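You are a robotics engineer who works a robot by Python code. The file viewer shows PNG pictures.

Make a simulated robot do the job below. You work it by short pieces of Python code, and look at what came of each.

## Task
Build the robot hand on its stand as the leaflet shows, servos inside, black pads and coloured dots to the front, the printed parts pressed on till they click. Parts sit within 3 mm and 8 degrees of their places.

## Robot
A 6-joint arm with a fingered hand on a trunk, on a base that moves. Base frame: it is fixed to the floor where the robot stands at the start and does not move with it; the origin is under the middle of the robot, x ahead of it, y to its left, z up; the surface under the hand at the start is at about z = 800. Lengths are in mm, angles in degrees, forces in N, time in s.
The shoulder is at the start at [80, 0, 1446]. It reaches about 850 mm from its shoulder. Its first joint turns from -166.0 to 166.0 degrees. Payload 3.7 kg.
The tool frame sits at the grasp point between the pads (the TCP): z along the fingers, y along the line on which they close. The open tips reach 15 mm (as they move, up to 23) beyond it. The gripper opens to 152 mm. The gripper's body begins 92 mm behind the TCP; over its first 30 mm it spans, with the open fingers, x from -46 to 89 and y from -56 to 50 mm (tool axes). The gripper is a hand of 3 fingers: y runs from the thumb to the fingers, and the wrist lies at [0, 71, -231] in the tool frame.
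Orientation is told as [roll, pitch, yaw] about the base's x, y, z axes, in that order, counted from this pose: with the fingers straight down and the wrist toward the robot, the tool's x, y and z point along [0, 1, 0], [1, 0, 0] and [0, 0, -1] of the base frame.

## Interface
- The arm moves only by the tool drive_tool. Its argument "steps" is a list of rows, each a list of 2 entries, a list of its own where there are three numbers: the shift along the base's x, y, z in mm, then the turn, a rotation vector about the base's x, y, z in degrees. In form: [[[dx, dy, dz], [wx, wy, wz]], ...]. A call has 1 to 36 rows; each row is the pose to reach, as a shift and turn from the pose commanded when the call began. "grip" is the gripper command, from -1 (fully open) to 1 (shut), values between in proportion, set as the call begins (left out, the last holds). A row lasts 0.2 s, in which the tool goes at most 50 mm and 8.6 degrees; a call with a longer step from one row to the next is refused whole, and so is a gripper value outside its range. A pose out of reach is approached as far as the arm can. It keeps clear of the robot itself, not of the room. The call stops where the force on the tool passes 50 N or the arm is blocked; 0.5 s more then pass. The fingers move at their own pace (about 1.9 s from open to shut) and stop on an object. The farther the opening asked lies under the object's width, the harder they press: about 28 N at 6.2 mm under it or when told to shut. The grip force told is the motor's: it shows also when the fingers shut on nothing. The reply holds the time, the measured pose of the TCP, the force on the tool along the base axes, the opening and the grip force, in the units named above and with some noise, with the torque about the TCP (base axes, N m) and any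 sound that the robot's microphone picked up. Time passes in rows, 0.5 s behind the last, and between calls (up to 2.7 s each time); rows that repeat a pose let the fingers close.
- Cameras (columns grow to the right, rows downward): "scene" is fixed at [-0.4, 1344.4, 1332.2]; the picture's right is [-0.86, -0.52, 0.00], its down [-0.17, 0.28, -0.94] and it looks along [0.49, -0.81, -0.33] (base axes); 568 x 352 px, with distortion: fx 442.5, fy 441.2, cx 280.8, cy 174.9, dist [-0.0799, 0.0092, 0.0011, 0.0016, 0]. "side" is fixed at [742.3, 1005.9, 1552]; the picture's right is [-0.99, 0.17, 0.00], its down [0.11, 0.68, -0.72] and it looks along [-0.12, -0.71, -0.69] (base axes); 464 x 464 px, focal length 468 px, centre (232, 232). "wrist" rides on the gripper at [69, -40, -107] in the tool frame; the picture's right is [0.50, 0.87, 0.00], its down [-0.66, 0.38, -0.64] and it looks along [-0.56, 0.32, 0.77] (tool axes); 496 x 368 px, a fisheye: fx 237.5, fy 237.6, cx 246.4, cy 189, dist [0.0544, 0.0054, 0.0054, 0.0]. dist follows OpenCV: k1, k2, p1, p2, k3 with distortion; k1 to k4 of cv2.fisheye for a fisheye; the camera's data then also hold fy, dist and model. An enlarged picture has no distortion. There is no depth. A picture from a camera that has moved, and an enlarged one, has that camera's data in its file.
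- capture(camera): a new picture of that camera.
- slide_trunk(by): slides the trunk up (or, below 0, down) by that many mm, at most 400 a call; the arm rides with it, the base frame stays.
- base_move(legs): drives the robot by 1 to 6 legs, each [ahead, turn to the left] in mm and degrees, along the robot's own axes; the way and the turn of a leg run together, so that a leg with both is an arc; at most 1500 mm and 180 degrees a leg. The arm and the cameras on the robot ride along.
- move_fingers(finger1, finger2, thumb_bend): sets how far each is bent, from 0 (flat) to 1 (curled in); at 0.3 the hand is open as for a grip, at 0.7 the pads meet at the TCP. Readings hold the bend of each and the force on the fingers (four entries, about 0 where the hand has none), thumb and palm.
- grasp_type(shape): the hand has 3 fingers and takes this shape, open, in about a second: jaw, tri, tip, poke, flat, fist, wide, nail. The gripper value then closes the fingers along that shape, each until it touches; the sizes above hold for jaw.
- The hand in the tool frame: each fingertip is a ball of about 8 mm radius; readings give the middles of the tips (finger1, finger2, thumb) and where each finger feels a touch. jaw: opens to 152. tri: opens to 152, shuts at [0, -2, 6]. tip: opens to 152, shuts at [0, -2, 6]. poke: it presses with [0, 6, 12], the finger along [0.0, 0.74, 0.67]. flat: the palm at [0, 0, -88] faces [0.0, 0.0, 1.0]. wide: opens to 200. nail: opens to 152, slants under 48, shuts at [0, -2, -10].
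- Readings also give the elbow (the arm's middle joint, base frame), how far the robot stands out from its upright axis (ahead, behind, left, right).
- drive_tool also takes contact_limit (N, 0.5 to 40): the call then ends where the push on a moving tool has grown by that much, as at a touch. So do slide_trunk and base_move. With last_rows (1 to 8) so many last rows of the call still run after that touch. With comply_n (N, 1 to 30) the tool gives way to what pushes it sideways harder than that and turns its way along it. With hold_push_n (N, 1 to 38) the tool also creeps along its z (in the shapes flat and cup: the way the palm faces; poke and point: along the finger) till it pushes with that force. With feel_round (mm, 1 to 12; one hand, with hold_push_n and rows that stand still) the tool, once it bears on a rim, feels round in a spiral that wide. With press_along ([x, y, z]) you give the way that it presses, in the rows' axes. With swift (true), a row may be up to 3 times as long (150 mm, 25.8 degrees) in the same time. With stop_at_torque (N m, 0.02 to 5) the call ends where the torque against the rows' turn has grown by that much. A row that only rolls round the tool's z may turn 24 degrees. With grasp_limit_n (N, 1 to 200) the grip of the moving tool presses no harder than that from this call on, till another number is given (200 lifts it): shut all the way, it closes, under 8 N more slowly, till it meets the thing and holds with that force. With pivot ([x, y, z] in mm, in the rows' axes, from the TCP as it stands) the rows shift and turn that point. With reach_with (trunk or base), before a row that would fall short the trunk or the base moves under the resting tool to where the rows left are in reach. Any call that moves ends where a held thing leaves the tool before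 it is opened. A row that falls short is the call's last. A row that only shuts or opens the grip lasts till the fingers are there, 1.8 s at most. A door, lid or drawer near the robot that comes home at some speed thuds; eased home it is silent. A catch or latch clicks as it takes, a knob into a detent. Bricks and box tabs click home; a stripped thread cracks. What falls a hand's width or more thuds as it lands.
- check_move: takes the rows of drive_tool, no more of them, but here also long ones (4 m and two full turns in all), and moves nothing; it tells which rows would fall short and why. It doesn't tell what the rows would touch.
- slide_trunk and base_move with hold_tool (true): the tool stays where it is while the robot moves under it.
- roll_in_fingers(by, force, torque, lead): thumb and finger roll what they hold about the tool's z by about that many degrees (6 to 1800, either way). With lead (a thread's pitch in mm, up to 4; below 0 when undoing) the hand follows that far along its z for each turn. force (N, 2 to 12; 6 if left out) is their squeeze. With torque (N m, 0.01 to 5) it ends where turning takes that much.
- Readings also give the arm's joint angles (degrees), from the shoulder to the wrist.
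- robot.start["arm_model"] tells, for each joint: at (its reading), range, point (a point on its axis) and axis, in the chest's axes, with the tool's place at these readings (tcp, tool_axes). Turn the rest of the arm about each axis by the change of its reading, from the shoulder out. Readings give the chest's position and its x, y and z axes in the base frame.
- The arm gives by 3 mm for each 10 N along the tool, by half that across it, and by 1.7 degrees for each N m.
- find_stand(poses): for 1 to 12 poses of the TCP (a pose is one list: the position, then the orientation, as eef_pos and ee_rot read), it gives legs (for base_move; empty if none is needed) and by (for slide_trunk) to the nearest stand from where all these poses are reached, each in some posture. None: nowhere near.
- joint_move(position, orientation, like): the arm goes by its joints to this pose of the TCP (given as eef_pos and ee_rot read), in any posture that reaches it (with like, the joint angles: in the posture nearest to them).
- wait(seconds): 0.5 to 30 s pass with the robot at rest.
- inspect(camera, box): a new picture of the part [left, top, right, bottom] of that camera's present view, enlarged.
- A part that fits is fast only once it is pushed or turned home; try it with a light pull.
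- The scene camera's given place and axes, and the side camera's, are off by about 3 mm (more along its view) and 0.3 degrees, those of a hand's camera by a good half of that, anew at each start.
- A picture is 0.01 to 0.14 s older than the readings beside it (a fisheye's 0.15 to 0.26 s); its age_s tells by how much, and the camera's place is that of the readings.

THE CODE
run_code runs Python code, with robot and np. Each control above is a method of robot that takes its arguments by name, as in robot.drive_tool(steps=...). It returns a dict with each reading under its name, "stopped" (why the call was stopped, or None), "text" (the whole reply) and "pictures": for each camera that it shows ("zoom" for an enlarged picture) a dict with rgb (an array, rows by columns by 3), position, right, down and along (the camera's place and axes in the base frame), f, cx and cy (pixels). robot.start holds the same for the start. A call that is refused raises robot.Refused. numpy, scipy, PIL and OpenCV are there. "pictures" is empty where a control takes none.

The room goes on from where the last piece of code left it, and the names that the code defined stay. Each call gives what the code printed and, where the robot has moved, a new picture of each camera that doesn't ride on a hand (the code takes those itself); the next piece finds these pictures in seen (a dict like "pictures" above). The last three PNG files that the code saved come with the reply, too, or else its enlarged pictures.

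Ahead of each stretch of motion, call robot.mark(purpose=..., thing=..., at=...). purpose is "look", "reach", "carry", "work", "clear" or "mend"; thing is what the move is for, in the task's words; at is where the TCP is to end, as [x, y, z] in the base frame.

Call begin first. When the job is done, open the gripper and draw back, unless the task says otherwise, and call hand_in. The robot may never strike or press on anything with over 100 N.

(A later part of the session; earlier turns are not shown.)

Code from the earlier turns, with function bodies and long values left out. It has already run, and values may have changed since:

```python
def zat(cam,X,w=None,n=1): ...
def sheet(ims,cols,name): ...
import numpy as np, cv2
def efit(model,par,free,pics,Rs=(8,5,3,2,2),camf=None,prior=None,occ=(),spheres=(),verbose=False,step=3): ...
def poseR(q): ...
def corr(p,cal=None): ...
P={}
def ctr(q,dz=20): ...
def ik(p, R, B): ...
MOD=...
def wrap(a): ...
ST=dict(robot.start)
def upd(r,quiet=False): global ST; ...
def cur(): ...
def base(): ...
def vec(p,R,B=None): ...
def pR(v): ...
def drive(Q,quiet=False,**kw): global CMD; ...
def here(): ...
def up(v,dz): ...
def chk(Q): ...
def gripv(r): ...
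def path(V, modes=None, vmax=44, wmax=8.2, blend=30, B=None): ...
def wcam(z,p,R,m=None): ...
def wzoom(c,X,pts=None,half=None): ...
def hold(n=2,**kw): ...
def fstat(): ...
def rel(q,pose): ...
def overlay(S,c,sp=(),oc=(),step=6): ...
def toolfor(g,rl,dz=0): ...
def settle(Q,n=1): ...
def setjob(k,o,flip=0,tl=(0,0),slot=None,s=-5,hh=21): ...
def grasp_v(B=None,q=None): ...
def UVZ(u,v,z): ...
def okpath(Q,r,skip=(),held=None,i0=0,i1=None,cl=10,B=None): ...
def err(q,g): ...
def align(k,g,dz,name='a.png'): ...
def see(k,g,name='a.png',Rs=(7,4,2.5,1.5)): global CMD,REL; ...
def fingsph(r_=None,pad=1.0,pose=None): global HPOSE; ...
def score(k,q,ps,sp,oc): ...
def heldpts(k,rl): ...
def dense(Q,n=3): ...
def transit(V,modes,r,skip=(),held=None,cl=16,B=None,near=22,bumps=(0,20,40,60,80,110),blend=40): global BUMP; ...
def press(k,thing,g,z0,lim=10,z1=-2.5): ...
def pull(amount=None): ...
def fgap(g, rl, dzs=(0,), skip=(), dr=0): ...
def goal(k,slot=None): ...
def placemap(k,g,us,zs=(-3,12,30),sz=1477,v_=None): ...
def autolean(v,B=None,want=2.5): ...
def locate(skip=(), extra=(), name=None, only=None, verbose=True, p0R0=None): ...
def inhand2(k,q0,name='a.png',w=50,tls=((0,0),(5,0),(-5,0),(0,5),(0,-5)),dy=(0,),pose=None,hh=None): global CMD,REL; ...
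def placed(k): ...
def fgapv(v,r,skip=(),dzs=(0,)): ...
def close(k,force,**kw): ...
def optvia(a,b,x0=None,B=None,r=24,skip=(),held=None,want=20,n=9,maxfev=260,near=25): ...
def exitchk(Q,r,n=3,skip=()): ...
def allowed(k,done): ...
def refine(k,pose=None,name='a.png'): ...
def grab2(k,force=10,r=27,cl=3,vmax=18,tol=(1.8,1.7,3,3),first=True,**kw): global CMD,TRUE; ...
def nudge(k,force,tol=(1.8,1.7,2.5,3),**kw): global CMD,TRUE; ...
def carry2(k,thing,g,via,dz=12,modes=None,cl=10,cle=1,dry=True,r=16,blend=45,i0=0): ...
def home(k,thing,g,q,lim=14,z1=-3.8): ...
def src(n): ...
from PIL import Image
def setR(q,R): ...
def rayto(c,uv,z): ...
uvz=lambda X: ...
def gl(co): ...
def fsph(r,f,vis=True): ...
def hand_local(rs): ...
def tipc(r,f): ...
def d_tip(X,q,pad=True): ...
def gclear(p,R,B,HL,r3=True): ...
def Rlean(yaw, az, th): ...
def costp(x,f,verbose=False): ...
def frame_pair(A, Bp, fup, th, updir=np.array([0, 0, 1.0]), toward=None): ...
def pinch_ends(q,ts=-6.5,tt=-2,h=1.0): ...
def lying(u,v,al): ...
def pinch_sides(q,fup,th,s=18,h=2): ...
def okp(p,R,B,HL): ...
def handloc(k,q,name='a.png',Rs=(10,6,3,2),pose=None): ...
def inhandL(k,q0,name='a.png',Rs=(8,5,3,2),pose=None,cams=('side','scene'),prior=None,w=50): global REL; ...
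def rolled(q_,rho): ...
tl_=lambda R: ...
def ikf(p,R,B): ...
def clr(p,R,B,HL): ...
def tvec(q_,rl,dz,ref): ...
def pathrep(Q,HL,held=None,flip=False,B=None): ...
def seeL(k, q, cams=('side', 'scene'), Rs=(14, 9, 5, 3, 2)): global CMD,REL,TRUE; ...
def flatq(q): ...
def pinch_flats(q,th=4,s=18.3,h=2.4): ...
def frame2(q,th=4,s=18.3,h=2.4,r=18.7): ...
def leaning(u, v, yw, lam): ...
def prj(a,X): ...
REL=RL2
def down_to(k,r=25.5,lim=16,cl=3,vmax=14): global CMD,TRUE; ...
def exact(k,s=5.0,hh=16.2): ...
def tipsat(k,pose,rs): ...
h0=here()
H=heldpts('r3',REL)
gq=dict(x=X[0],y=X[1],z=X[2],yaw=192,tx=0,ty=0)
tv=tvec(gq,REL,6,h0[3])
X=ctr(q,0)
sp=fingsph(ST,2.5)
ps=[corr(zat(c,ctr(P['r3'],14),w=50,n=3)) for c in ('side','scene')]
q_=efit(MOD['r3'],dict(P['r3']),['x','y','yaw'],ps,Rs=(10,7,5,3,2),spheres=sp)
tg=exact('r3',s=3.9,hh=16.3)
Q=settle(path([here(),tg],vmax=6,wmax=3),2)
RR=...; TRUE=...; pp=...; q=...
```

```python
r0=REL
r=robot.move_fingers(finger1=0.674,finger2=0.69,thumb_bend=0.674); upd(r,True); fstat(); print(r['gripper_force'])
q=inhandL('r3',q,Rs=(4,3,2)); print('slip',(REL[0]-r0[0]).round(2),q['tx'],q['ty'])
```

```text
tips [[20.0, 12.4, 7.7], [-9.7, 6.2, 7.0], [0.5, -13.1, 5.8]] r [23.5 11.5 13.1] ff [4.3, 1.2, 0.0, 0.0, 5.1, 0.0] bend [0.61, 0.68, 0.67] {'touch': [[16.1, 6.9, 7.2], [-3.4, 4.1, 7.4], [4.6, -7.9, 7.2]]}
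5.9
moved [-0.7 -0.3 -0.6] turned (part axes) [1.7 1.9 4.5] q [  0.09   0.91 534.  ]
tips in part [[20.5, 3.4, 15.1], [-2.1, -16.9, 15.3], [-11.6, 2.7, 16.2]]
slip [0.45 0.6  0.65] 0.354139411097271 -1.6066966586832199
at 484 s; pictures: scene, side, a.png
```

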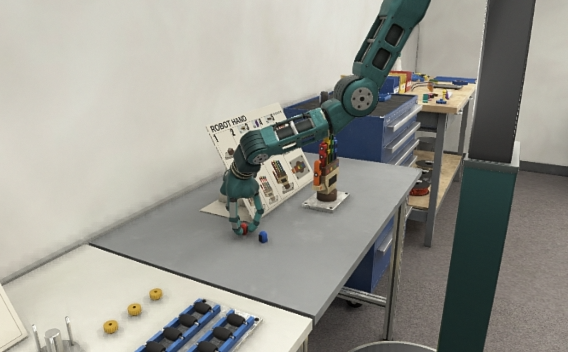

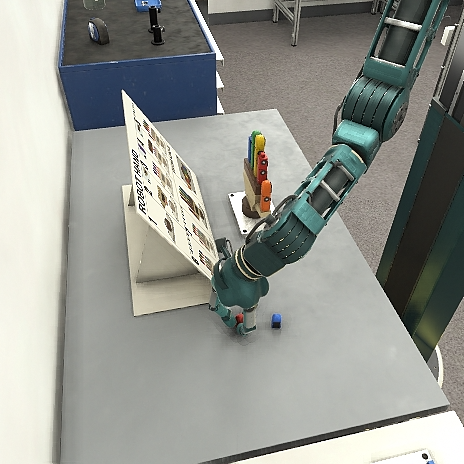

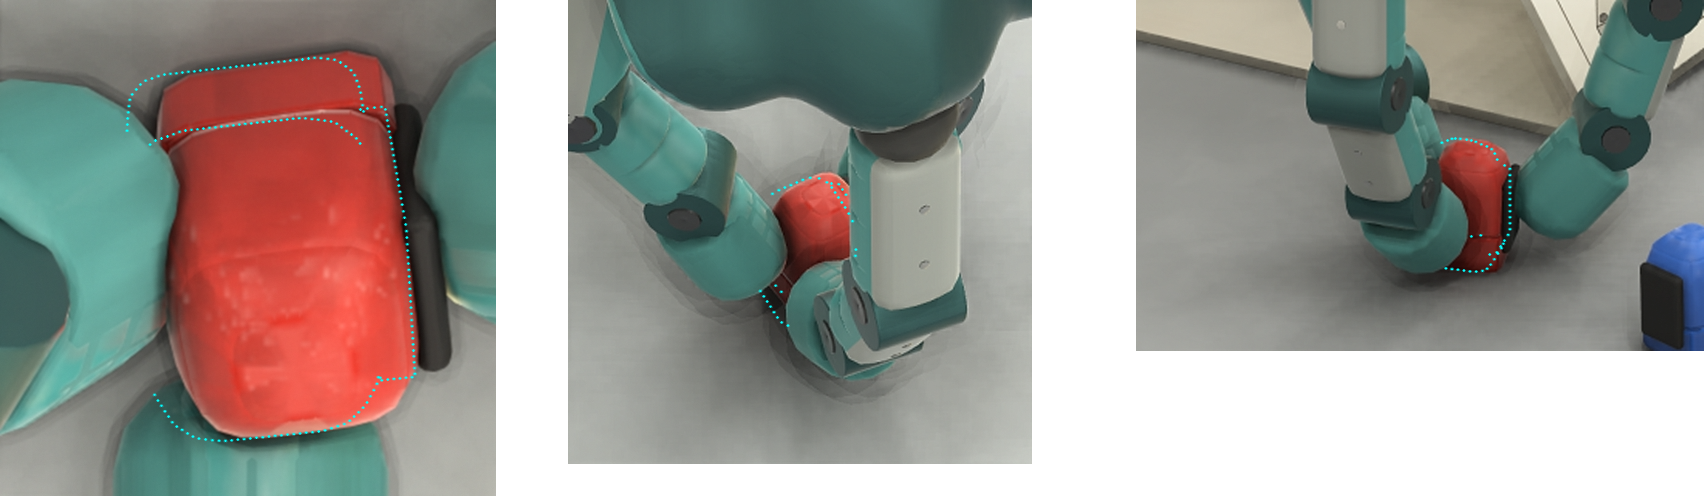

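```python
r=robot.move_fingers(finger1=0.674,thumb_bend=0.652); upd(r,True); fstat()
r=hold(1,grasp_limit_n=16,quiet=True); fstat(); print(r['gripper_force'])
q=inhand2('r3',P['r3'],pose=TRUE,tls=((0,0),(5,0),(-5,0),(0,5),(0,-5)),dy=(0,6))
Tt=np.array(ST['fingertips'])@TRUE[1].T+TRUE[0]; print(((Tt-ctr(q,0))@poseR(q)).round(1).tolist())
```

```text
tips [[17.6, 10.1, 8.0], [-6.5, 4.0, 3.5], [-0.2, -19.0, 7.6]] r [20.3  7.6 19. ] ff [1.0, 1.0, 0.1, 0.0, 0.7, 0.1] bend [0.63, 0.71, 0.65] {'touch': [[13.6, 5.0, 6.9], [0.2, -0.4, 5.7], [4.5, -12.9, 7.5]]}
tips [[20.0, 11.5, 7.7], [-12.6, 6.8, 7.8], [0.8, -14.0, 5.6]] r [23.1 14.3 14. ] ff [4.4, 0.0, 0.0, 0.0, 4.6, 0.1] bend [0.62, 0.67, 0.66] {'touch': [[15.7, 6.5, 7.5], None, [4.1, -8.8, 5.7]]}
5.0
in hand: err x=-1.8 y=-0.1 dz=1.4 yaw=6.1 tilt=-3.2,-3.5 q=[  0.     0.97 542.  ] scores [-52. -52. -52. -54. -54.]
rel [ 4.3 -0.6 20.9]
[[18.6, 6.6, 13.4], [-4.3, -17.0, 14.2], [-13.4, 6.1, 14.4]]
at 485 s; pictures: scene, side, a.png
```

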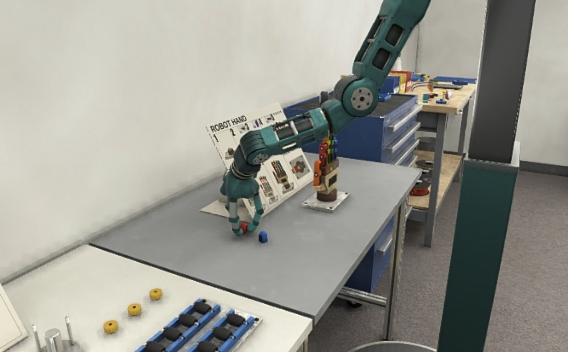

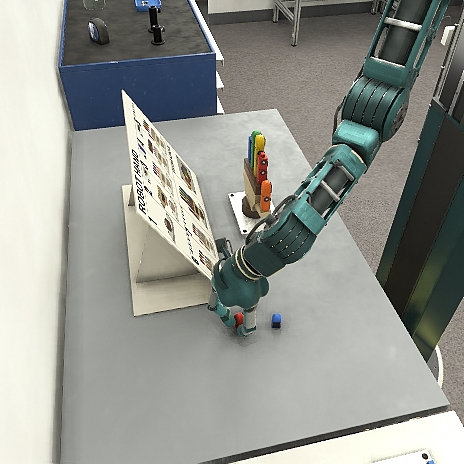

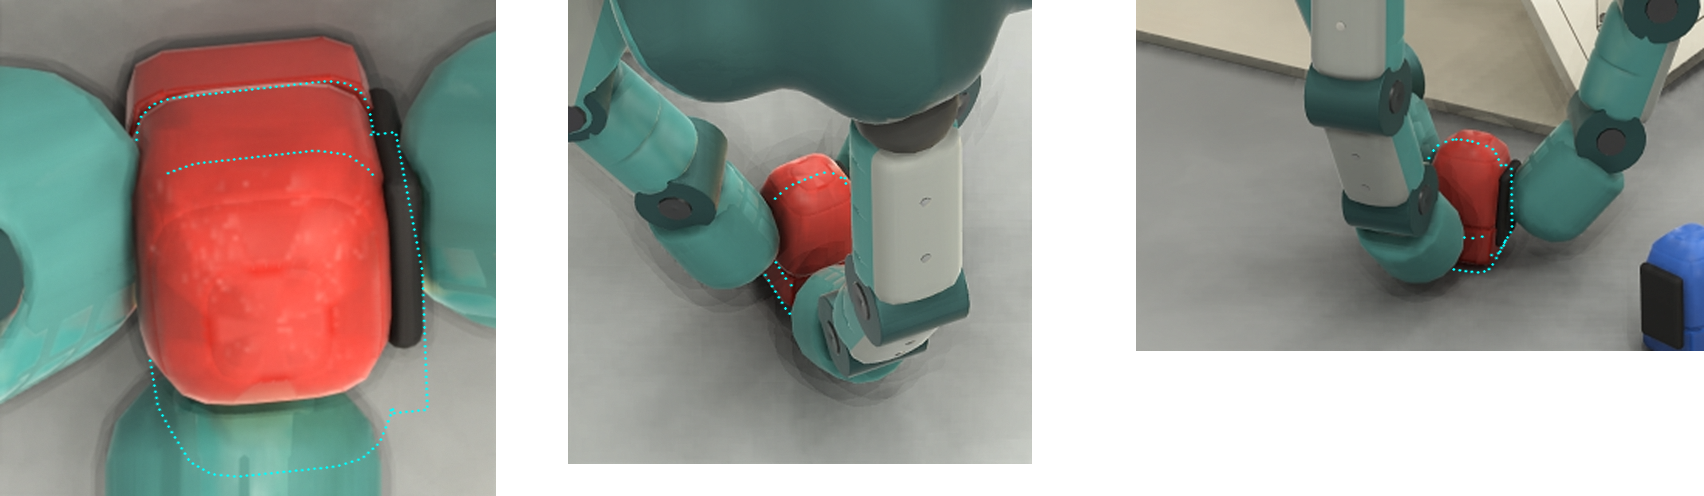

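```python
hold(1,grip=gripv(26),grasp_limit_n=9,quiet=True); fstat()
pp,RR=TRUE; W=robot.capture(camera='wrist')['pictures']['wrist']; sp=fingsph(ST,1.5,(pp,RR)); C=[]
zw=wcam(wzoom(wcam(W,pp,RR),None,MOD['r3'](P['r3'])),pp,RR); zw['rs']=max(1,zw['f']/520)
for dx in (0,-3):
    for dy in (0,-3,-6):
        for a in (0,7):
            s=efit(MOD['r3'],dict(P['r3'],x=P['r3']['x']+dx,y=P['r3']['y']+dy,yaw=P['r3']['yaw']+a),['x','y','yaw'],[zw],Rs=(8,5,3,2),spheres=sp); C.append((score('r3',s,[zw],sp,()),s))
s=max(C,key=lambda t:t[0])[1]; print(sorted([round(c[0]) for c in C])[::-1][:5],err(s,P['r3']))
ps=[corr(zat(c,ctr(s,14),w=50,n=2)) for c in ('side','scene')]
sheet([overlay(MOD['r3'](s),a,sp,()) for a in [zw]+ps],3,'a.png'); P['r3'].update(s)
print(tipsat('r3',TRUE,[18,12,18]))
```

```text
tips [[23.1, 13.8, 7.5], [-22.3, 13.7, 5.7], [-0.1, -25.9, 5.9]] r [26.9 26.2 25.9] ff [0.0, 0.0, 0.0, 0.0, 0.0, 0.0] bend [0.6, 0.61, 0.6] {}
[43, 43, 43, 43, 43] err x=-2.1 y=-3.6 dz=0.0 yaw=4.9 tilt=0.0,0.0 q=[  0.29   0.86 486.  ]
[[13.1, 0.6, 16.2], [-4.1, -19.0, 16.2], [-17.9, 3.1, 16.3]]
at 487 s; pictures: scene, side, a.png
```

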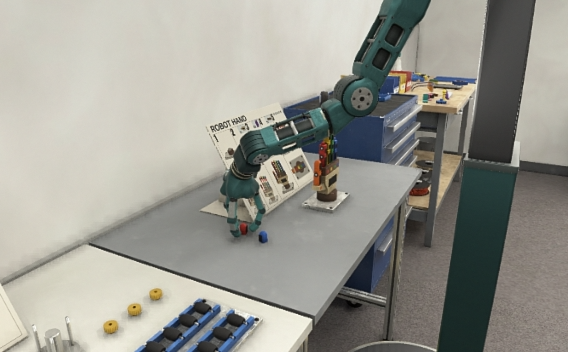

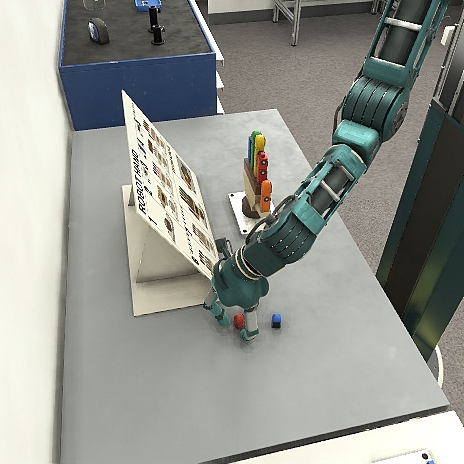

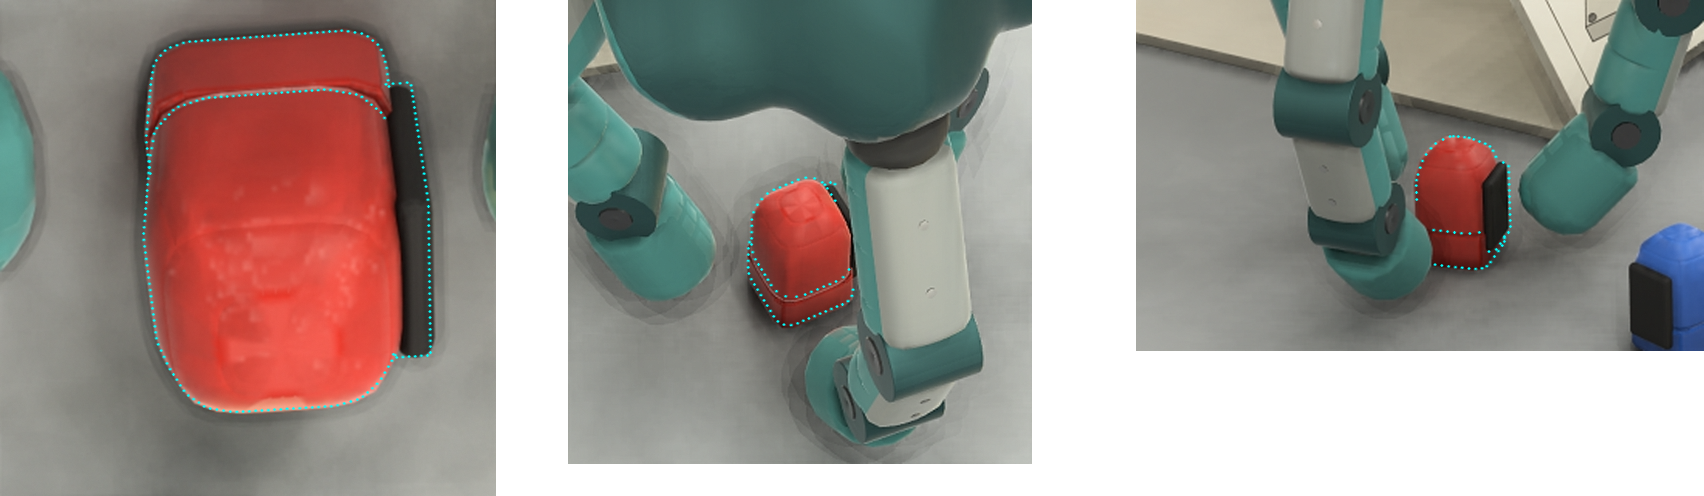

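```python
CMD=TRUE; tg=exact('r3',s=3.0,hh=16.8); print((tg-here()).round(1))
Q=settle(path([here(),tg],vmax=6,wmax=4),2)
if okpath(Q,26,skip=('r3',),cl=3):
    r=drive(Q,quiet=True)
    pp,RR,L=locate(); CMD=TRUE=(pp,RR); print((vec(pp,RR)-tg).round(1)); Lc=np.array(tipsat('r3',TRUE,[18,12,18])); print(Lc)
    if 5.4<(Lc[0,1]+Lc[2,1])/2<6.8 and 14.8<Lc[:,2].mean()<18.6 and abs((Lc[0,0]+Lc[2,0])/2-0.8)<1.4:
        q=close('r3',9); Tt=np.array(ST['fingertips'])@TRUE[1].T+TRUE[0]; print(((Tt-ctr(q,0))@poseR(q)).round(1).tolist())
```

```text
[-2.5 -5.1  0.6  4.6 -0.   0.2]
5 rows; joint margin (38.2, 0, [-38.0, 18.0, 55.0, -41.0, -56.0, -105.0]) max dj 2 near: {'leaf': (27, 2)}
locate d [ 0.33  0.53 -1.34  0.09  0.   -0.3 ] true [639.8 489.3 823.2] r3:0.04 b3:0.04
[-0.2 -1.   0.3 -0.5 -0.3  0.3]
[[ 16.9   6.8  17.2]
 [  1.2 -14.1  17. ]
 [-14.2   7.1  17. ]]
at 488 s; pictures: scene, side, 2194_zoom.png, 2195_zoom.png
```

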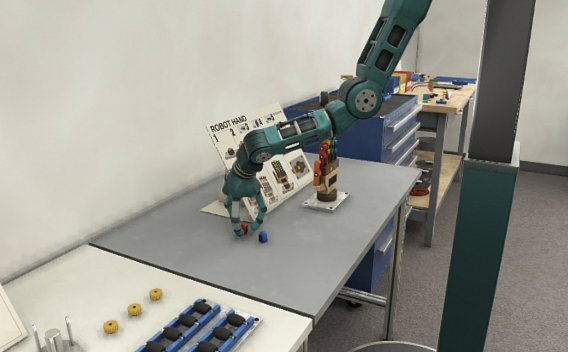

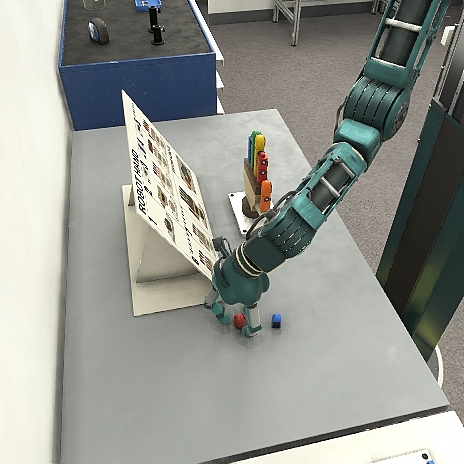

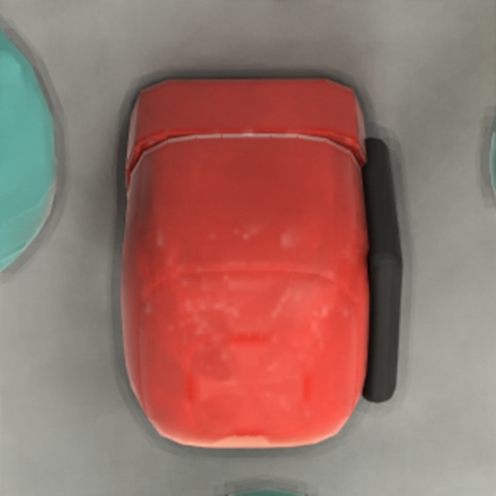

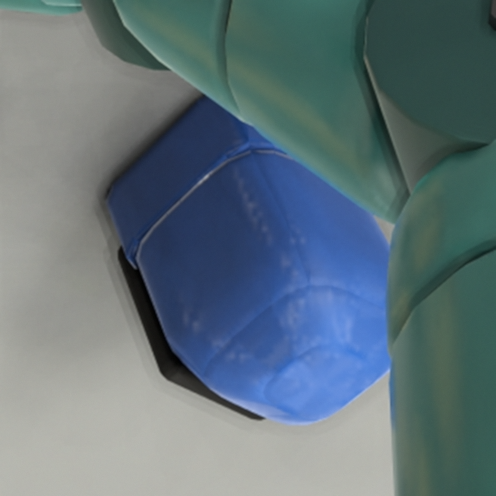

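```python
h0=here(); tg=h0+np.r_[poseR(P['r3'])@[-0.4,-0.9,0],0,0,0]
r=drive(np.array([tg,tg]),quiet=True)
pp,RR,L=locate(); CMD=TRUE=(pp,RR); Lc=np.array(tipsat('r3',TRUE,[18,12,18])); print(Lc)
if 5.2<(Lc[0,1]+Lc[2,1])/2<7.0 and 14.8<Lc[:,2].mean()<18.8 and abs((Lc[0,0]+Lc[2,0])/2-0.8)<1.4:
    q=close('r3',9); Tt=np.array(ST['fingertips'])@TRUE[1].T+TRUE[0]; print(((Tt-ctr(q,0))@poseR(q)).round(1).tolist())
```

```text
locate d [-0.62  0.18 -1.3   0.09 -0.01 -0.31] true [640.2 490.  823.3] r3:0.05 b3:0.05
[[ 16.4   6.3  17.3]
 [  0.6 -14.6  17.2]
 [-14.7   6.6  17.2]]
tips [[15.9, 9.2, 5.7], [-8.9, 5.5, 5.4], [0.3, -18.3, 6.0]] r [18.4 10.5 18.3] ff [4.7, 3.0, 0.1, 0.0, 4.8, 0.1] bend [0.65, 0.7, 0.64] {'touch': [[11.4, 4.2, 6.4], [-3.3, 1.4, 4.8], [3.1, -12.8, 6.6]]}
in hand: err x=0.9 y=-2.1 dz=0.2 yaw=2.0 tilt=2.3,1.9 q=[  0.27   0.87 525.  ] scores [10.  9.  7.  7. -1.]
rel [ 3.5 -3.3 23. ]
[[17.4, 2.8, 17.3], [0.9, -16.1, 16.8], [-14.2, 4.4, 17.5]]
at 490 s; pictures: scene, side, a.png
```

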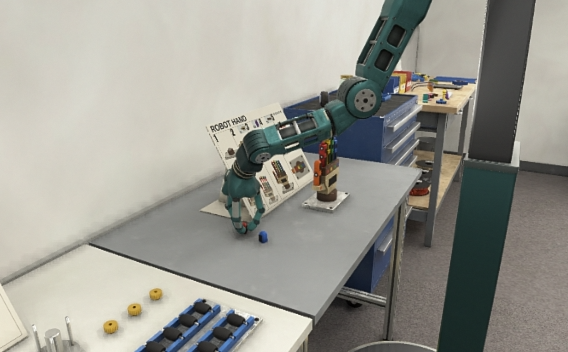

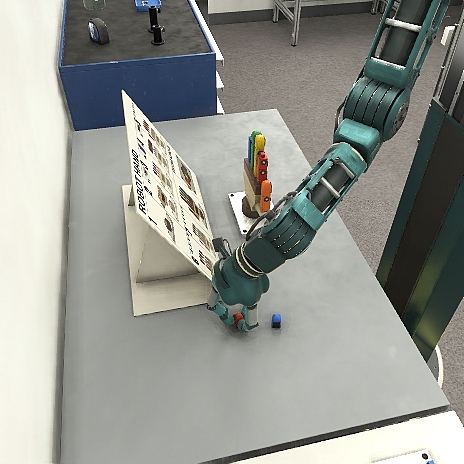

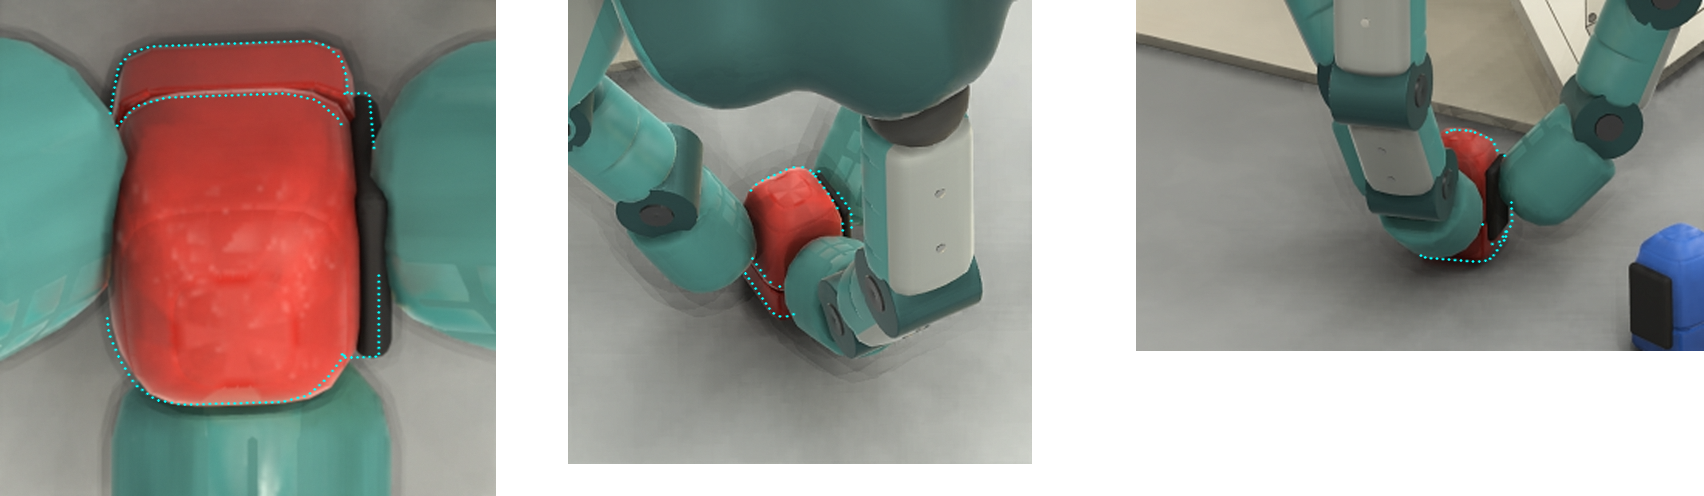

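```python
pp,RR=TRUE; W=robot.capture(camera='wrist')['pictures']['wrist']; sp=fingsph(ST,1,(pp,RR)); C=[]
zw=wcam(wzoom(wcam(W,pp,RR),None,MOD['r3'](q)),pp,RR); zw['rs']=max(1,zw['f']/520)
for a in (-2,0):
    for ty in (-2,0,2):
        s=efit(MOD['r3'],dict(q,yaw=q['yaw']+a,ty=ty,z=800.5),['x','y','yaw','tx','ty'],[zw],Rs=(6,4,2.5,1.5),spheres=sp); C.append((score('r3',s,[zw],sp,()),s))
q=max(C,key=lambda t:t[0])[1]; print([round(c[0]) for c in C],err(q,P['r3'])); REL=rel(q,TRUE); CMD=TRUE
sheet([overlay(MOD['r3'](q),zw,sp,())],1,'a.png')
g=goal('r3'); g2_=dict(g); g2_['y']+=3.5; h0=here(); H=heldpts('r3',REL); tv=tvec(g2_,REL,12,h0[3])
placemap('r3',g,[223],zs=(-4,12,22)); print(fgap(g,REL,(0,6,12)))
a1=h0+[-2,-6,30,0,0,0]; b=tv+[10,28,8,0,0,0]; mid=(a1+b)/2+[0,12,35,0,0,0]
via=[a1,mid,b]
carry2('r3','red tip',g2_,via,dz=12,modes='LLLL',dry=True)
```

```text
[32, 32, 32, 32, 32, 32] err x=0.5 y=-2.3 dz=0.4 yaw=1.9 tilt=2.4,1.2 q=[  0.26   0.89 352.  ]
u     223
  -4   12
  12    9
  22    7
{'y2': 11.4, 'r2': 7.2, 'y3': 6.0}
bump 0 rows 11 margin 9 clear (17, 'leaf') max lean 3
13 rows; joint margin (9.4, 12, [0.0, -13.0, 138.0, -23.0, -89.0, -155.0]) max dj 14 near: {'h_r2': (4, 12), 'y3': (10, 12), 'h_y2': (12, 10), 'h_y3': (12, 10), 'leaf': (13, 1), 'r2': (13, 10), 'y2': (17, 12), 'h_y1': (28, 12)}
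ok True not driven
[[ 638.  485.  845.  166.   -0.    0.]
 [ 620.  439.  909.  163.   -1.    0.]
 [ 599.  387.  969.  159.   -1.   -0.]
 [ 576.  319. 1008.  155.   -2.   -0.]
 [ 553.  252. 1033.  151.   -3.   -0.]
 [ 544.  226. 1029.  151.   -3.   -0.]
 [ 544.  226. 1029.  151.   -3.   -0.]]
at 490 s; pictures: scene, side, a.png
```

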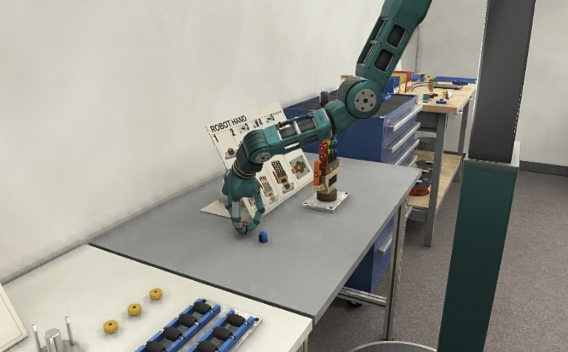

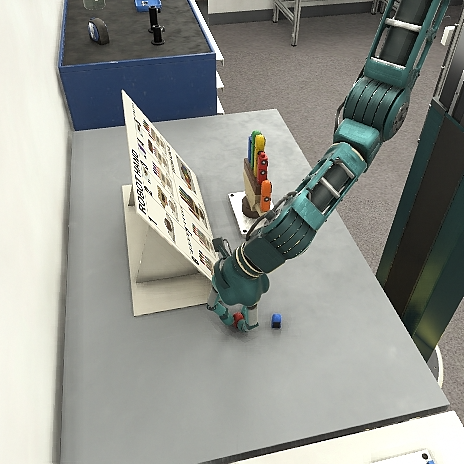

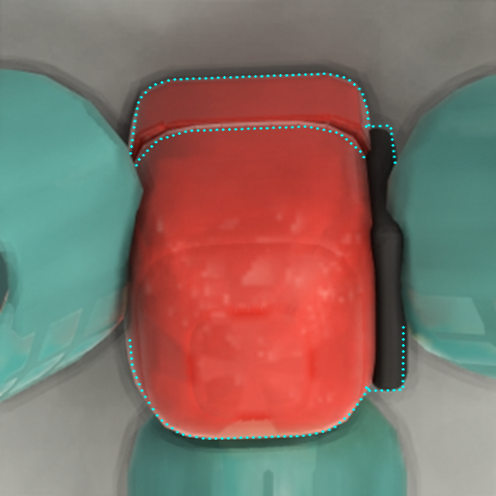

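```python
a1=h0+[-8,-3,30,0,0,0]; mid=(a1+b)/2+[-4,12,35,0,0,0]
q=carry2('r3','red tip',g2_,[a1,mid,b],dz=12,modes='LLLL',dry=False)
if q: print(err(q,g)); Tt=np.array(ST['fingertips'])@CMD[1].T+CMD[0]; print(((Tt-ctr(q,0))@poseR(q)).round(1).tolist())
```

```text
bump 0 rows 11 margin 9 clear (22, 'h_r2') max lean 3
13 rows; joint margin (9.4, 12, [0.0, -13.0, 138.0, -23.0, -89.0, -155.0]) max dj 15 near: {'h_r2': (4, 12), 'y3': (10, 12), 'h_y2': (12, 10), 'h_y3': (12, 10), 'r2': (13, 10), 'y2': (17, 12), 'leaf': (19, 1), 'h_y1': (28, 12)}
t=492.7 pos=[543.3, 226.4, 1028.7] rot=[2.5, 1.4, 151.1] F=[0.0, -0.1, -0.2] T=[0.0, -0.01, 0.01] w=17.6 gf=9.1 stop=None {'mean force': [-0.19, 0.01, -0.15], 'touch': [[12.1, 3.9, 4.7], [-1.7, 0.5, 4.5], [3.5, -13.5, 6.2]], "joints allow a turn about the tool's z of": [50.0, -10.0]}
tips [[14.2, 9.5, 4.7], [-7.9, 3.7, 5.0], [0.1, -18.3, 6.6]] r [17.   8.7 18.3] ff [8.4, 4.4, 0.1, 0.0, 8.5, 0.0] bend [0.65, 0.7, 0.64] {'touch': [[12.1, 3.9, 4.7], [-1.7, 0.5, 4.5], [3.5, -13.5, 6.2]]}
locate d [-0.62  0.29 -1.6   0.14 -0.04  0.03] true [ 542.7  226.7 1027.1] y3:0.06 g3:0.08 r2:0.05 bar:0.20 stand:0.44
err x=-1.1 y=-0.1 dz=12.6 yaw=0.0 tilt=2.4,-0.1 q=[  0.19   0.92 442.  ] | slip [ 0.9 -0.7 -2.4] | arm off [-1.3  0.9 -1.8]
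err x=-1.1 y=3.4 dz=12.6 yaw=0.0 tilt=2.4,-0.1 q=[  0.19   0.92 442.  ]
[[16.2, -0.4, 15.9], [-0.4, -16.0, 14.1], [-14.8, 2.5, 14.0]]
at 493 s; pictures: scene, side, a.png
```

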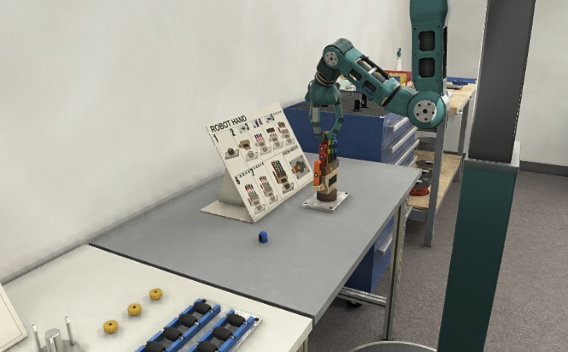

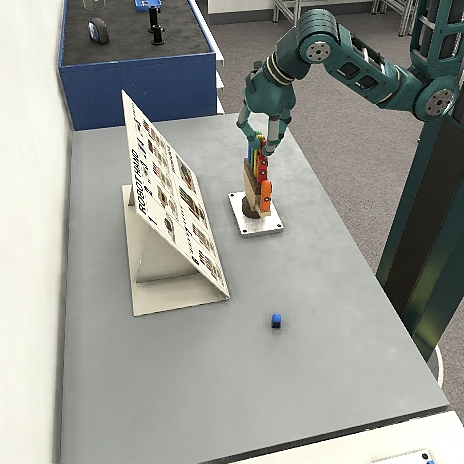

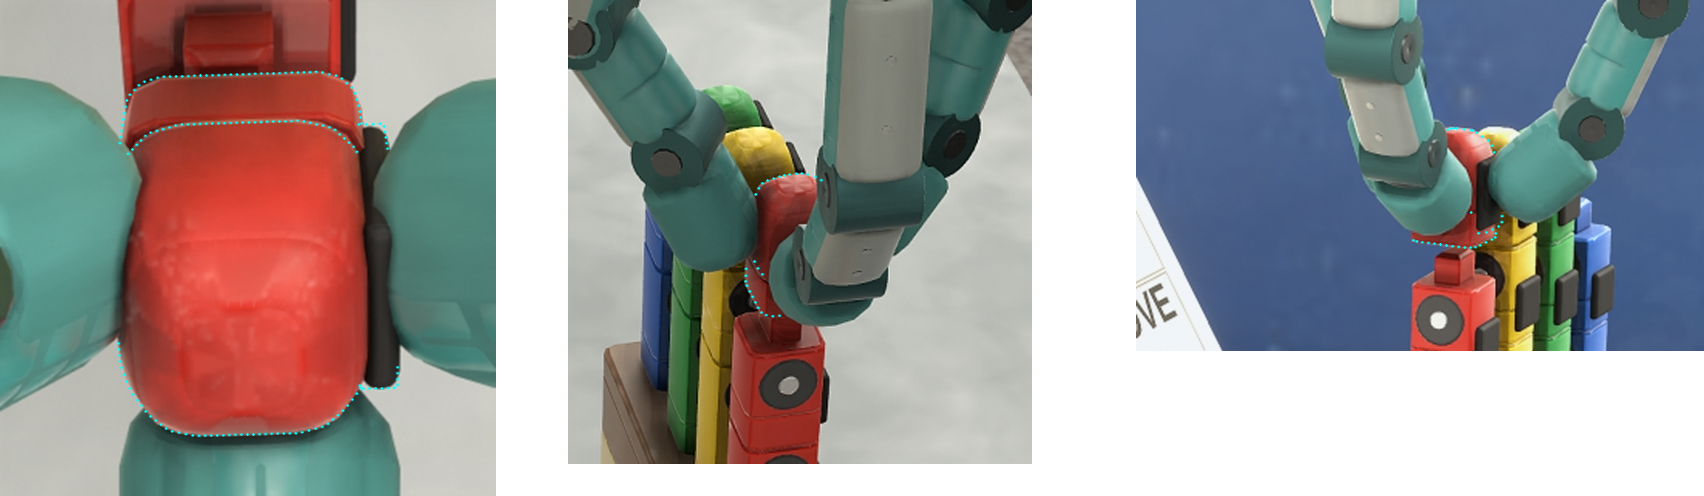

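```python
g3_=dict(g); g3_['y']+=0.8
q=align('r3',g3_,10.3); print(err(q,g)); fstat()
Tt=np.array(ST['fingertips'])@CMD[1].T+CMD[0]; print(((Tt-ctr(q,0))@poseR(q)).round(1).tolist())
if abs(q['x']-g['x'])<1.3 and abs(q['y']-g['y'])<1.4 and abs(wrap(q['yaw']-g['yaw']))<2.5 and np.hypot(q['tx'],q['ty'])<3.2 and q['_q'][1]>.7:
    g4=dict(g); g4['y']+=0.3
    r=press('r3','red tip',g4,min(10,q['z']-g['z']),lim=14,z1=-4.0)
    q=see('r3',g,name='b.png')
```

```text
locate d [-0.65  0.55 -2.11  0.1   0.06 -0.03] true [ 543.9  224.2 1024.9] y3:0.06 g3:0.06 r2:0.07 bar:0.20 stand:0.51
err x=-0.2 y=-0.7 dz=10.6 yaw=0.2 tilt=-0.3,0.9 q=[  0.21   0.91 444.  ] | slip [0.1 0.1 0.1] | arm off [-0.  -0.7  0.4]
err x=-0.2 y=0.1 dz=10.6 yaw=0.2 tilt=-0.3,0.9 q=[  0.21   0.91 444.  ]
tips [[14.2, 9.5, 4.7], [-7.9, 3.7, 5.0], [0.1, -18.3, 6.6]] r [17.   8.7 18.3] ff [8.5, 4.4, 0.0, 0.0, 8.5, 0.1] bend [0.66, 0.7, 0.64] {'touch': [[12.0, 4.0, 5.1], [-1.7, 1.0, 5.4], [2.5, -12.9, 6.1]]}
[[16.3, -0.4, 15.7], [-0.4, -15.9, 14.3], [-14.8, 2.6, 14.3]]
press: [544.9, 223.5, 1015.1] F [-1.7, 0.4, 8.5] heard snap stop  seat tcp [ 543.7  224.3 1014.3]
tips [[14.2, 9.5, 4.7], [-7.3, 3.7, 3.7], [-0.7, -18.3, 5.0]] r [17.   8.2 18.3] ff [10.5, 5.5, 0.0, 0.0, 9.3, 0.1] bend [0.66, 0.71, 0.64] {'touch': [[12.5, 4.1, 4.8], [-2.1, 0.9, 5.4], [2.6, -12.8, 5.4]]}
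locate d [-0.58 -0.04 -1.84  0.14  0.02  0.12] true [ 544.3  223.5 1013.3] y3:0.05 g3:0.09 r2:0.01 bar:0.17 stand:0.34
err x=0.0 y=-1.1 dz=0.4 yaw=0.9 tilt=-1.6,1.4 q=[  0.13   0.93 352.  ] | slip [ 0.8  0.2 -1.4] | arm off [ 0.6 -0.8  2.9]
at 496 s; pictures: scene, side, a.png, b.png
```

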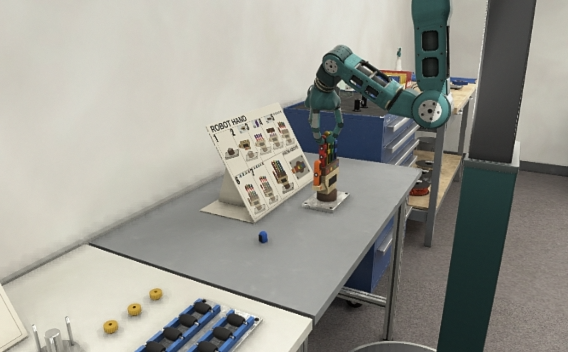

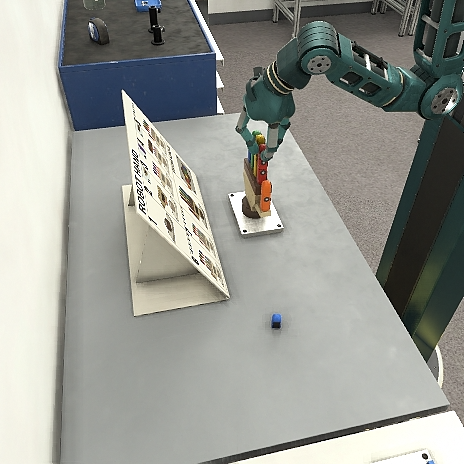

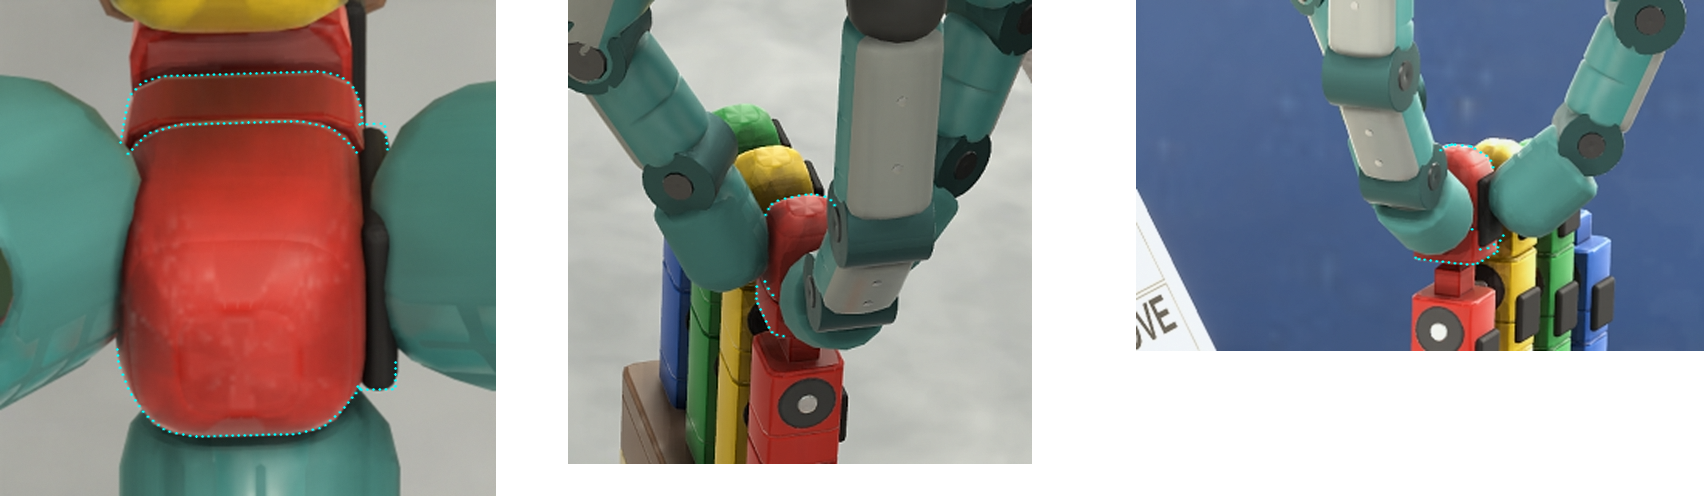

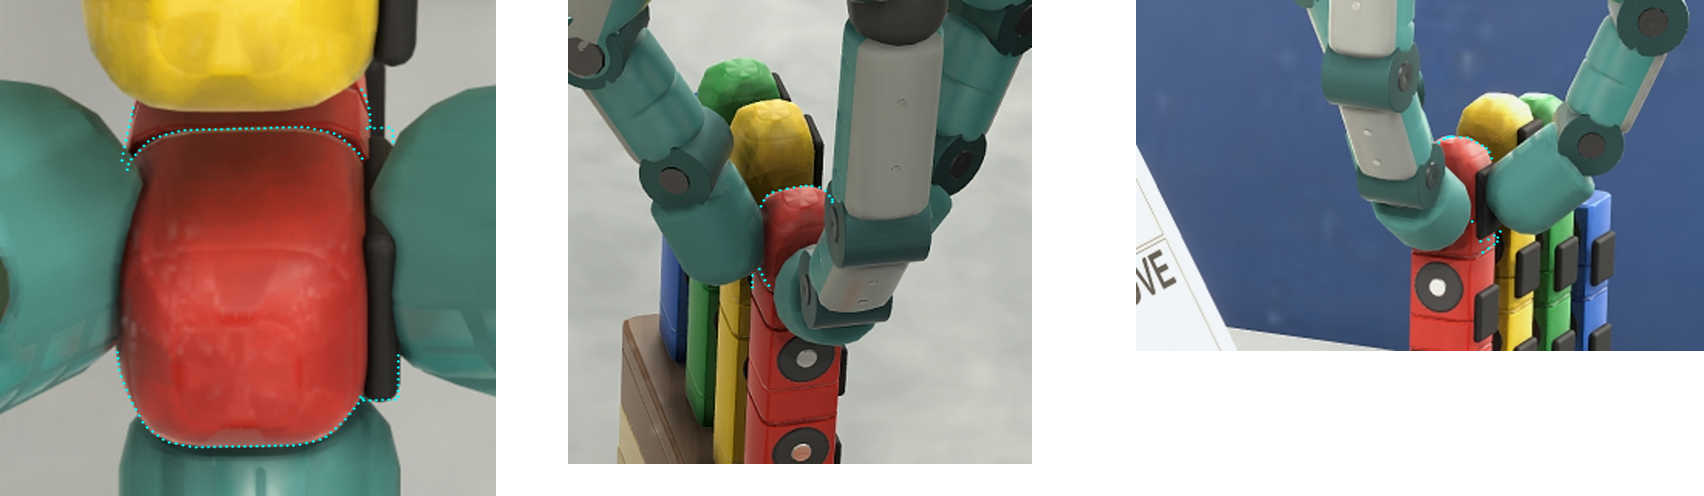

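```python
r=pull(6.2); fstat()
q=see('r3',g)
placed('r3')
setjob('b3',-90,0,(0,0),None,s=3.2,hh=17)
B=base(); gv=grasp_v(); print(gv.round(1),[ (z,round(ik(*pR(up(gv,z)),B)['mg'])) for z in (-3,0,15,30,40)], ik(*pR(gv),B)['j'].round(), ik(*cur(),B)['j'].round())
g=goal('b3'); rl_=rel(P['b3'],pR(gv)); print([ (z,round(ik(*toolfor(g,rl_,z),B)['mg'])) for z in (-4,0,12,22,30)], ik(*toolfor(g,rl_,12),B)['j'].round())
for r_ in (21,23): print(r_,fgapv(here(),r_,(),(0,6,12,18,24)))
```

```text
pull: cmd +6.2 moved 1.1 F [-2.2, -1.9, -3.9] mean [-1.85, -1.44, -3.62] heard None
tips [[15.9, 8.7, 4.8], [-7.4, 3.7, 5.0], [-0.7, -18.3, 5.0]] r [18.1  8.3 18.3] ff [8.5, 3.2, 0.0, 0.0, 7.6, 0.0] bend [0.65, 0.7, 0.64] {'touch': [[11.1, 3.9, 5.5], [-1.7, 1.3, 5.3], [2.9, -13.0, 4.8]]}
locate d [-0.48  0.16 -1.61  0.24 -0.01  0.24] true [ 544.4  224.1 1014.6] y3:0.05 g3:0.08 r2:0.02 bar:0.17 stand:0.47
err x=0.1 y=-0.9 dz=0.5 yaw=1.1 tilt=-1.6,0.9 q=[  0.15   0.94 370.  ] | slip [ 0.4 -0.1  1.2] | arm off [ 0.1  0.6 -4.9]
[567.7 500.4 823.1 -12.4   0.   -0. ] [(-3, 12), (0, 14), (15, 14), (30, 10), (40, 7)] [-30.  28.  38.  27. -96.  41.] [  -2.  -14.  135.  -25.  -85. -153.]
[(-4, 11), (0, 10), (12, 8), (22, 6), (30, 5)] [  16.   -1.  126.  -40. -107. -124.]
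21 {'r2': 9.2, 'y2': 12.3, 'r3': 1.1, 'y3': 8.2}
23 {'r2': 10.7, 'y2': 12.7, 'r3': 2.7, 'y3': 8.6}
at 497 s; pictures: scene, side, a.png
```

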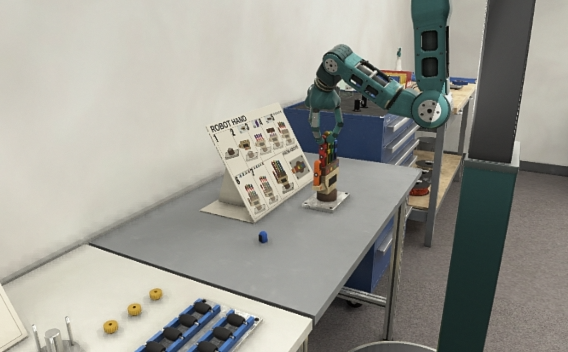

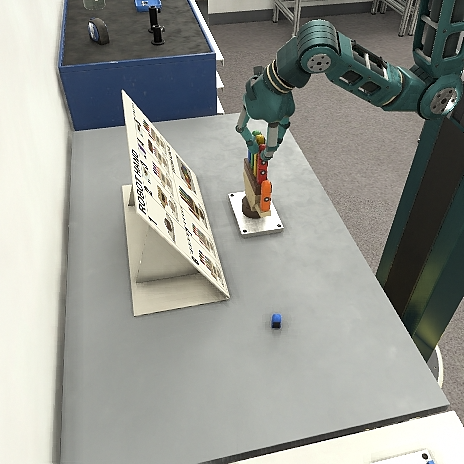

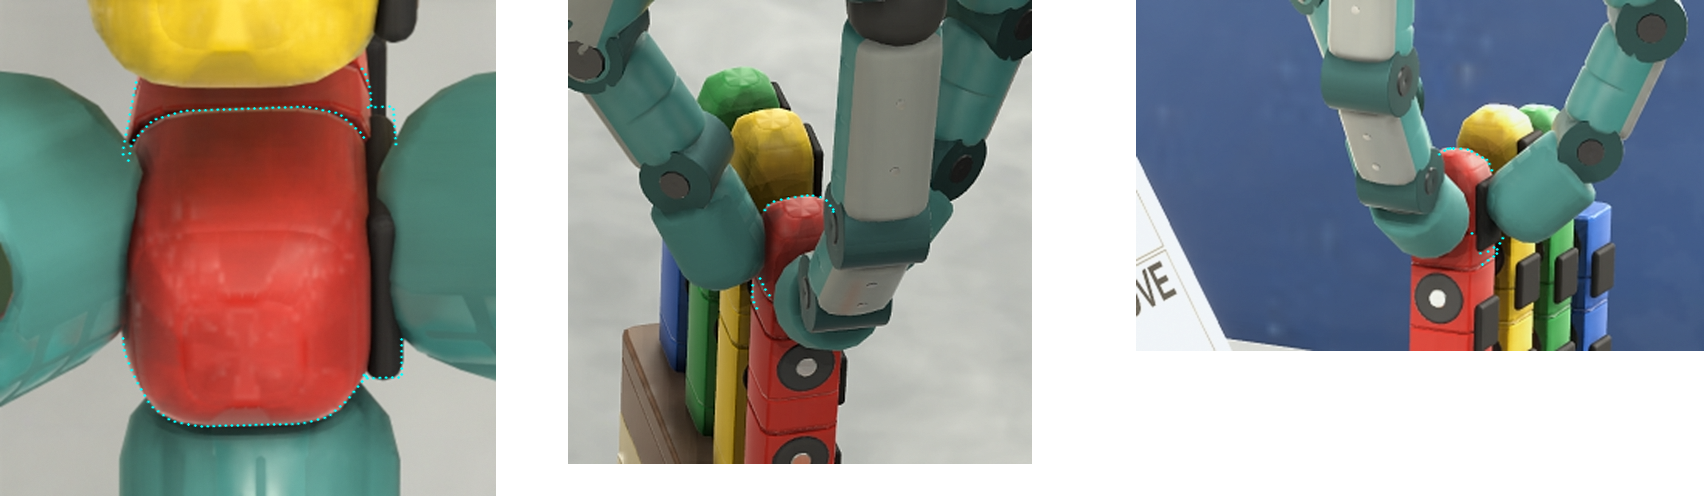

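```python
h0=here(); T2=up(gv,34); T2[3]=-12.4; print(h0.round(1),T2.round())
a1=up(h0,14); a2=autolean(h0+[0,10,34,0,0,0],want=4)
vv_=optvia(a2,T2,r=24,want=22,near=20); print(vv_.round())
Q,ok=transit([h0,a1,a2,vv_,T2],'LLJJ',24,(),None,10,blend=25)
Q=settle(np.vstack([a1,Q]),2); print(Q.round()); print(okpath(Q,24,i0=2)); exitchk(Q,23,5)
Image.new('RGB',(8,8)).save('d.png')
```

```text
[ 544.4  224.1 1014.6  151.1   -4.4   -0.9] [568. 500. 857. -12.   0.   0.]
via [ -29.   15.   98.  -17. -109.  -68.] (np.float64(22.062835606647642), np.float64(485.5339631885494), 6.0, (22, 'b3'))
[643. 503. 989.  97.  28.  -6.]
bump 0 rows 25 margin 6 clear (10, 'r3') max lean 33
[[ 544.  224. 1029.  151.   -4.   -1.]
 [ 544.  229. 1038.  151.   -4.   -1.]
 [ 559.  264. 1036.  147.    1.   -1.]
 [ 574.  299. 1024.  142.    7.   -0.]
 [ 589.  334. 1015.  136.   13.   -0.]
 [ 602.  369. 1008.  129.   18.   -1.]
 [ 614.  403. 1002.  122.   22.   -1.]
 [ 625.  437.  997.  115.   25.   -3.]
 [ 634.  469.  993.  107.   27.   -4.]
 [ 641.  497.  989.   99.   28.   -6.]
 [ 645.  512.  981.   91.   29.   -8.]
 [ 648.  522.  971.   82.   31.  -10.]
 [ 649.  528.  961.   74.   31.  -12.]
 [ 650.  533.  951.   66.   30.  -13.]
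 [ 650.  536.  941.   57.   29.  -14.]
 [ 648.  536.  930.   49.   27.  -15.]
 [ 645.  536.  920.   41.   25.  -16.]
 [ 640.  533.  909.   33.   22.  -16.]
 [ 634.  530.  899.   25.   19.  -15.]
 [ 626.  526.  889.   18.   16.  -14.]
 [ 616.  521.  880.   11.   12.  -12.]
 [ 604.  515.  872.    4.    9.   -9.]
 [ 591.  509.  865.   -3.    5.   -6.]
 [ 579.  504.  860.   -8.    2.   -3.]
 [ 571.  502.  858.  -11.    1.   -1.]
 [ 568.  500.  857.  -12.    0.    0.]
 [ 568.  500.  857.  -12.    0.    0.]
 [ 568.  500.  857.  -12.    0.    0.]]
26 rows; joint margin (6.2, 8, [-29.0, 15.0, 95.0, -14.0, -109.0, -61.0]) max dj 11 near: {'b3': (18, 25), 'r3': (20, 0)}
True
exit gaps {'r2': 10.7, 'y2': 12.7, 'r3': 2.7, 'y3': 8.6}
at 497 s; pictures: scene, side, d.png
```

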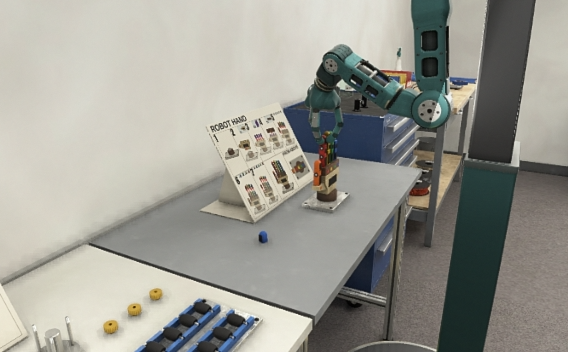

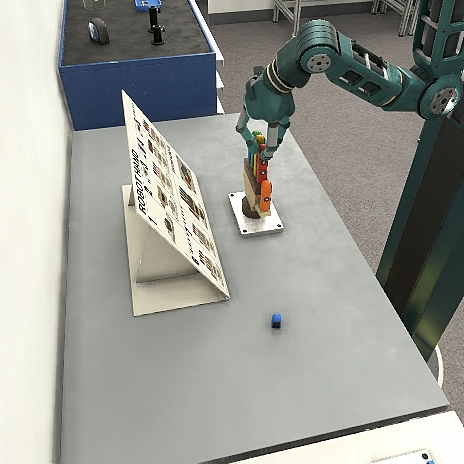

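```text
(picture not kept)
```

```python
a2=autolean(h0+[0,14,36,0,0,0],want=4); best=None
for via in ([575,400,965,70,0,0],[580,430,940,60,0,0],[560,400,950,75,0,0]):
    m=autolean(np.array(via,float),want=5)
    Qc,ok=transit([h0,a1,a2,m,T2],'LLWW',24,(),None,10,blend=14,bumps=(0,))
    L_=np.linalg.norm(np.diff(Qc[:,:3],axis=0),axis=1).sum(); print(ok,len(Qc),round(L_))
    if ok and (best is None or L_+8*len(Qc)<best[0]): best=(L_+8*len(Qc),Qc)
Q=settle(np.vstack([a1,best[1]]),2); print(Q.round()[:8], Q.round()[8::3]); ok=okpath(Q,24,i0=2); gp=exitchk(Q,23,5)
Image.new('RGB',(8,8)).save('d.png')
```

```text
bump 0 rows 25 margin 6 clear (15, 'r3') max lean 31
True 25 461
bump 0 rows 25 margin 6 clear (13, 'r3') max lean 27
True 25 452
bump 0 rows 25 margin 5 clear (14, 'r3') max lean 28
True 25 419
[[ 544.  224. 1029.  151.   -4.   -1.]
 [ 544.  229. 1037.  151.   -4.   -1.]
 [ 554.  251. 1044.  145.   -3.   -2.]
 [ 566.  269. 1035.  138.   -1.   -4.]
 [ 577.  287. 1026.  131.    1.   -6.]
 [ 587.  306. 1017.  123.    3.   -8.]
 [ 597.  327. 1007.  116.    5.  -10.]
 [ 606.  348.  997.  109.    6.  -12.]] [[615. 371. 986. 101.   8. -14.]
 [644. 446. 957.  80.  14. -21.]
 [647. 481. 927.  56.  16. -23.]
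 [629. 495. 897.  33.  14. -20.]
 [602. 501. 873.  11.   8. -12.]
 [570. 498. 861.  -7.   1.  -2.]
 [568. 500. 857. -12.   0.  -0.]]
26 rows; joint margin (5.5, 9, [-32.0, 8.0, 98.0, -29.0, -110.0, -48.0]) max dj 11 near: {'r3': (14, 0), 'b3': (18, 25)}
exit gaps {'r2': 10.7, 'y2': 12.7, 'r3': 2.7, 'y3': 8.6}
at 497 s; pictures: scene, side, d.png
```

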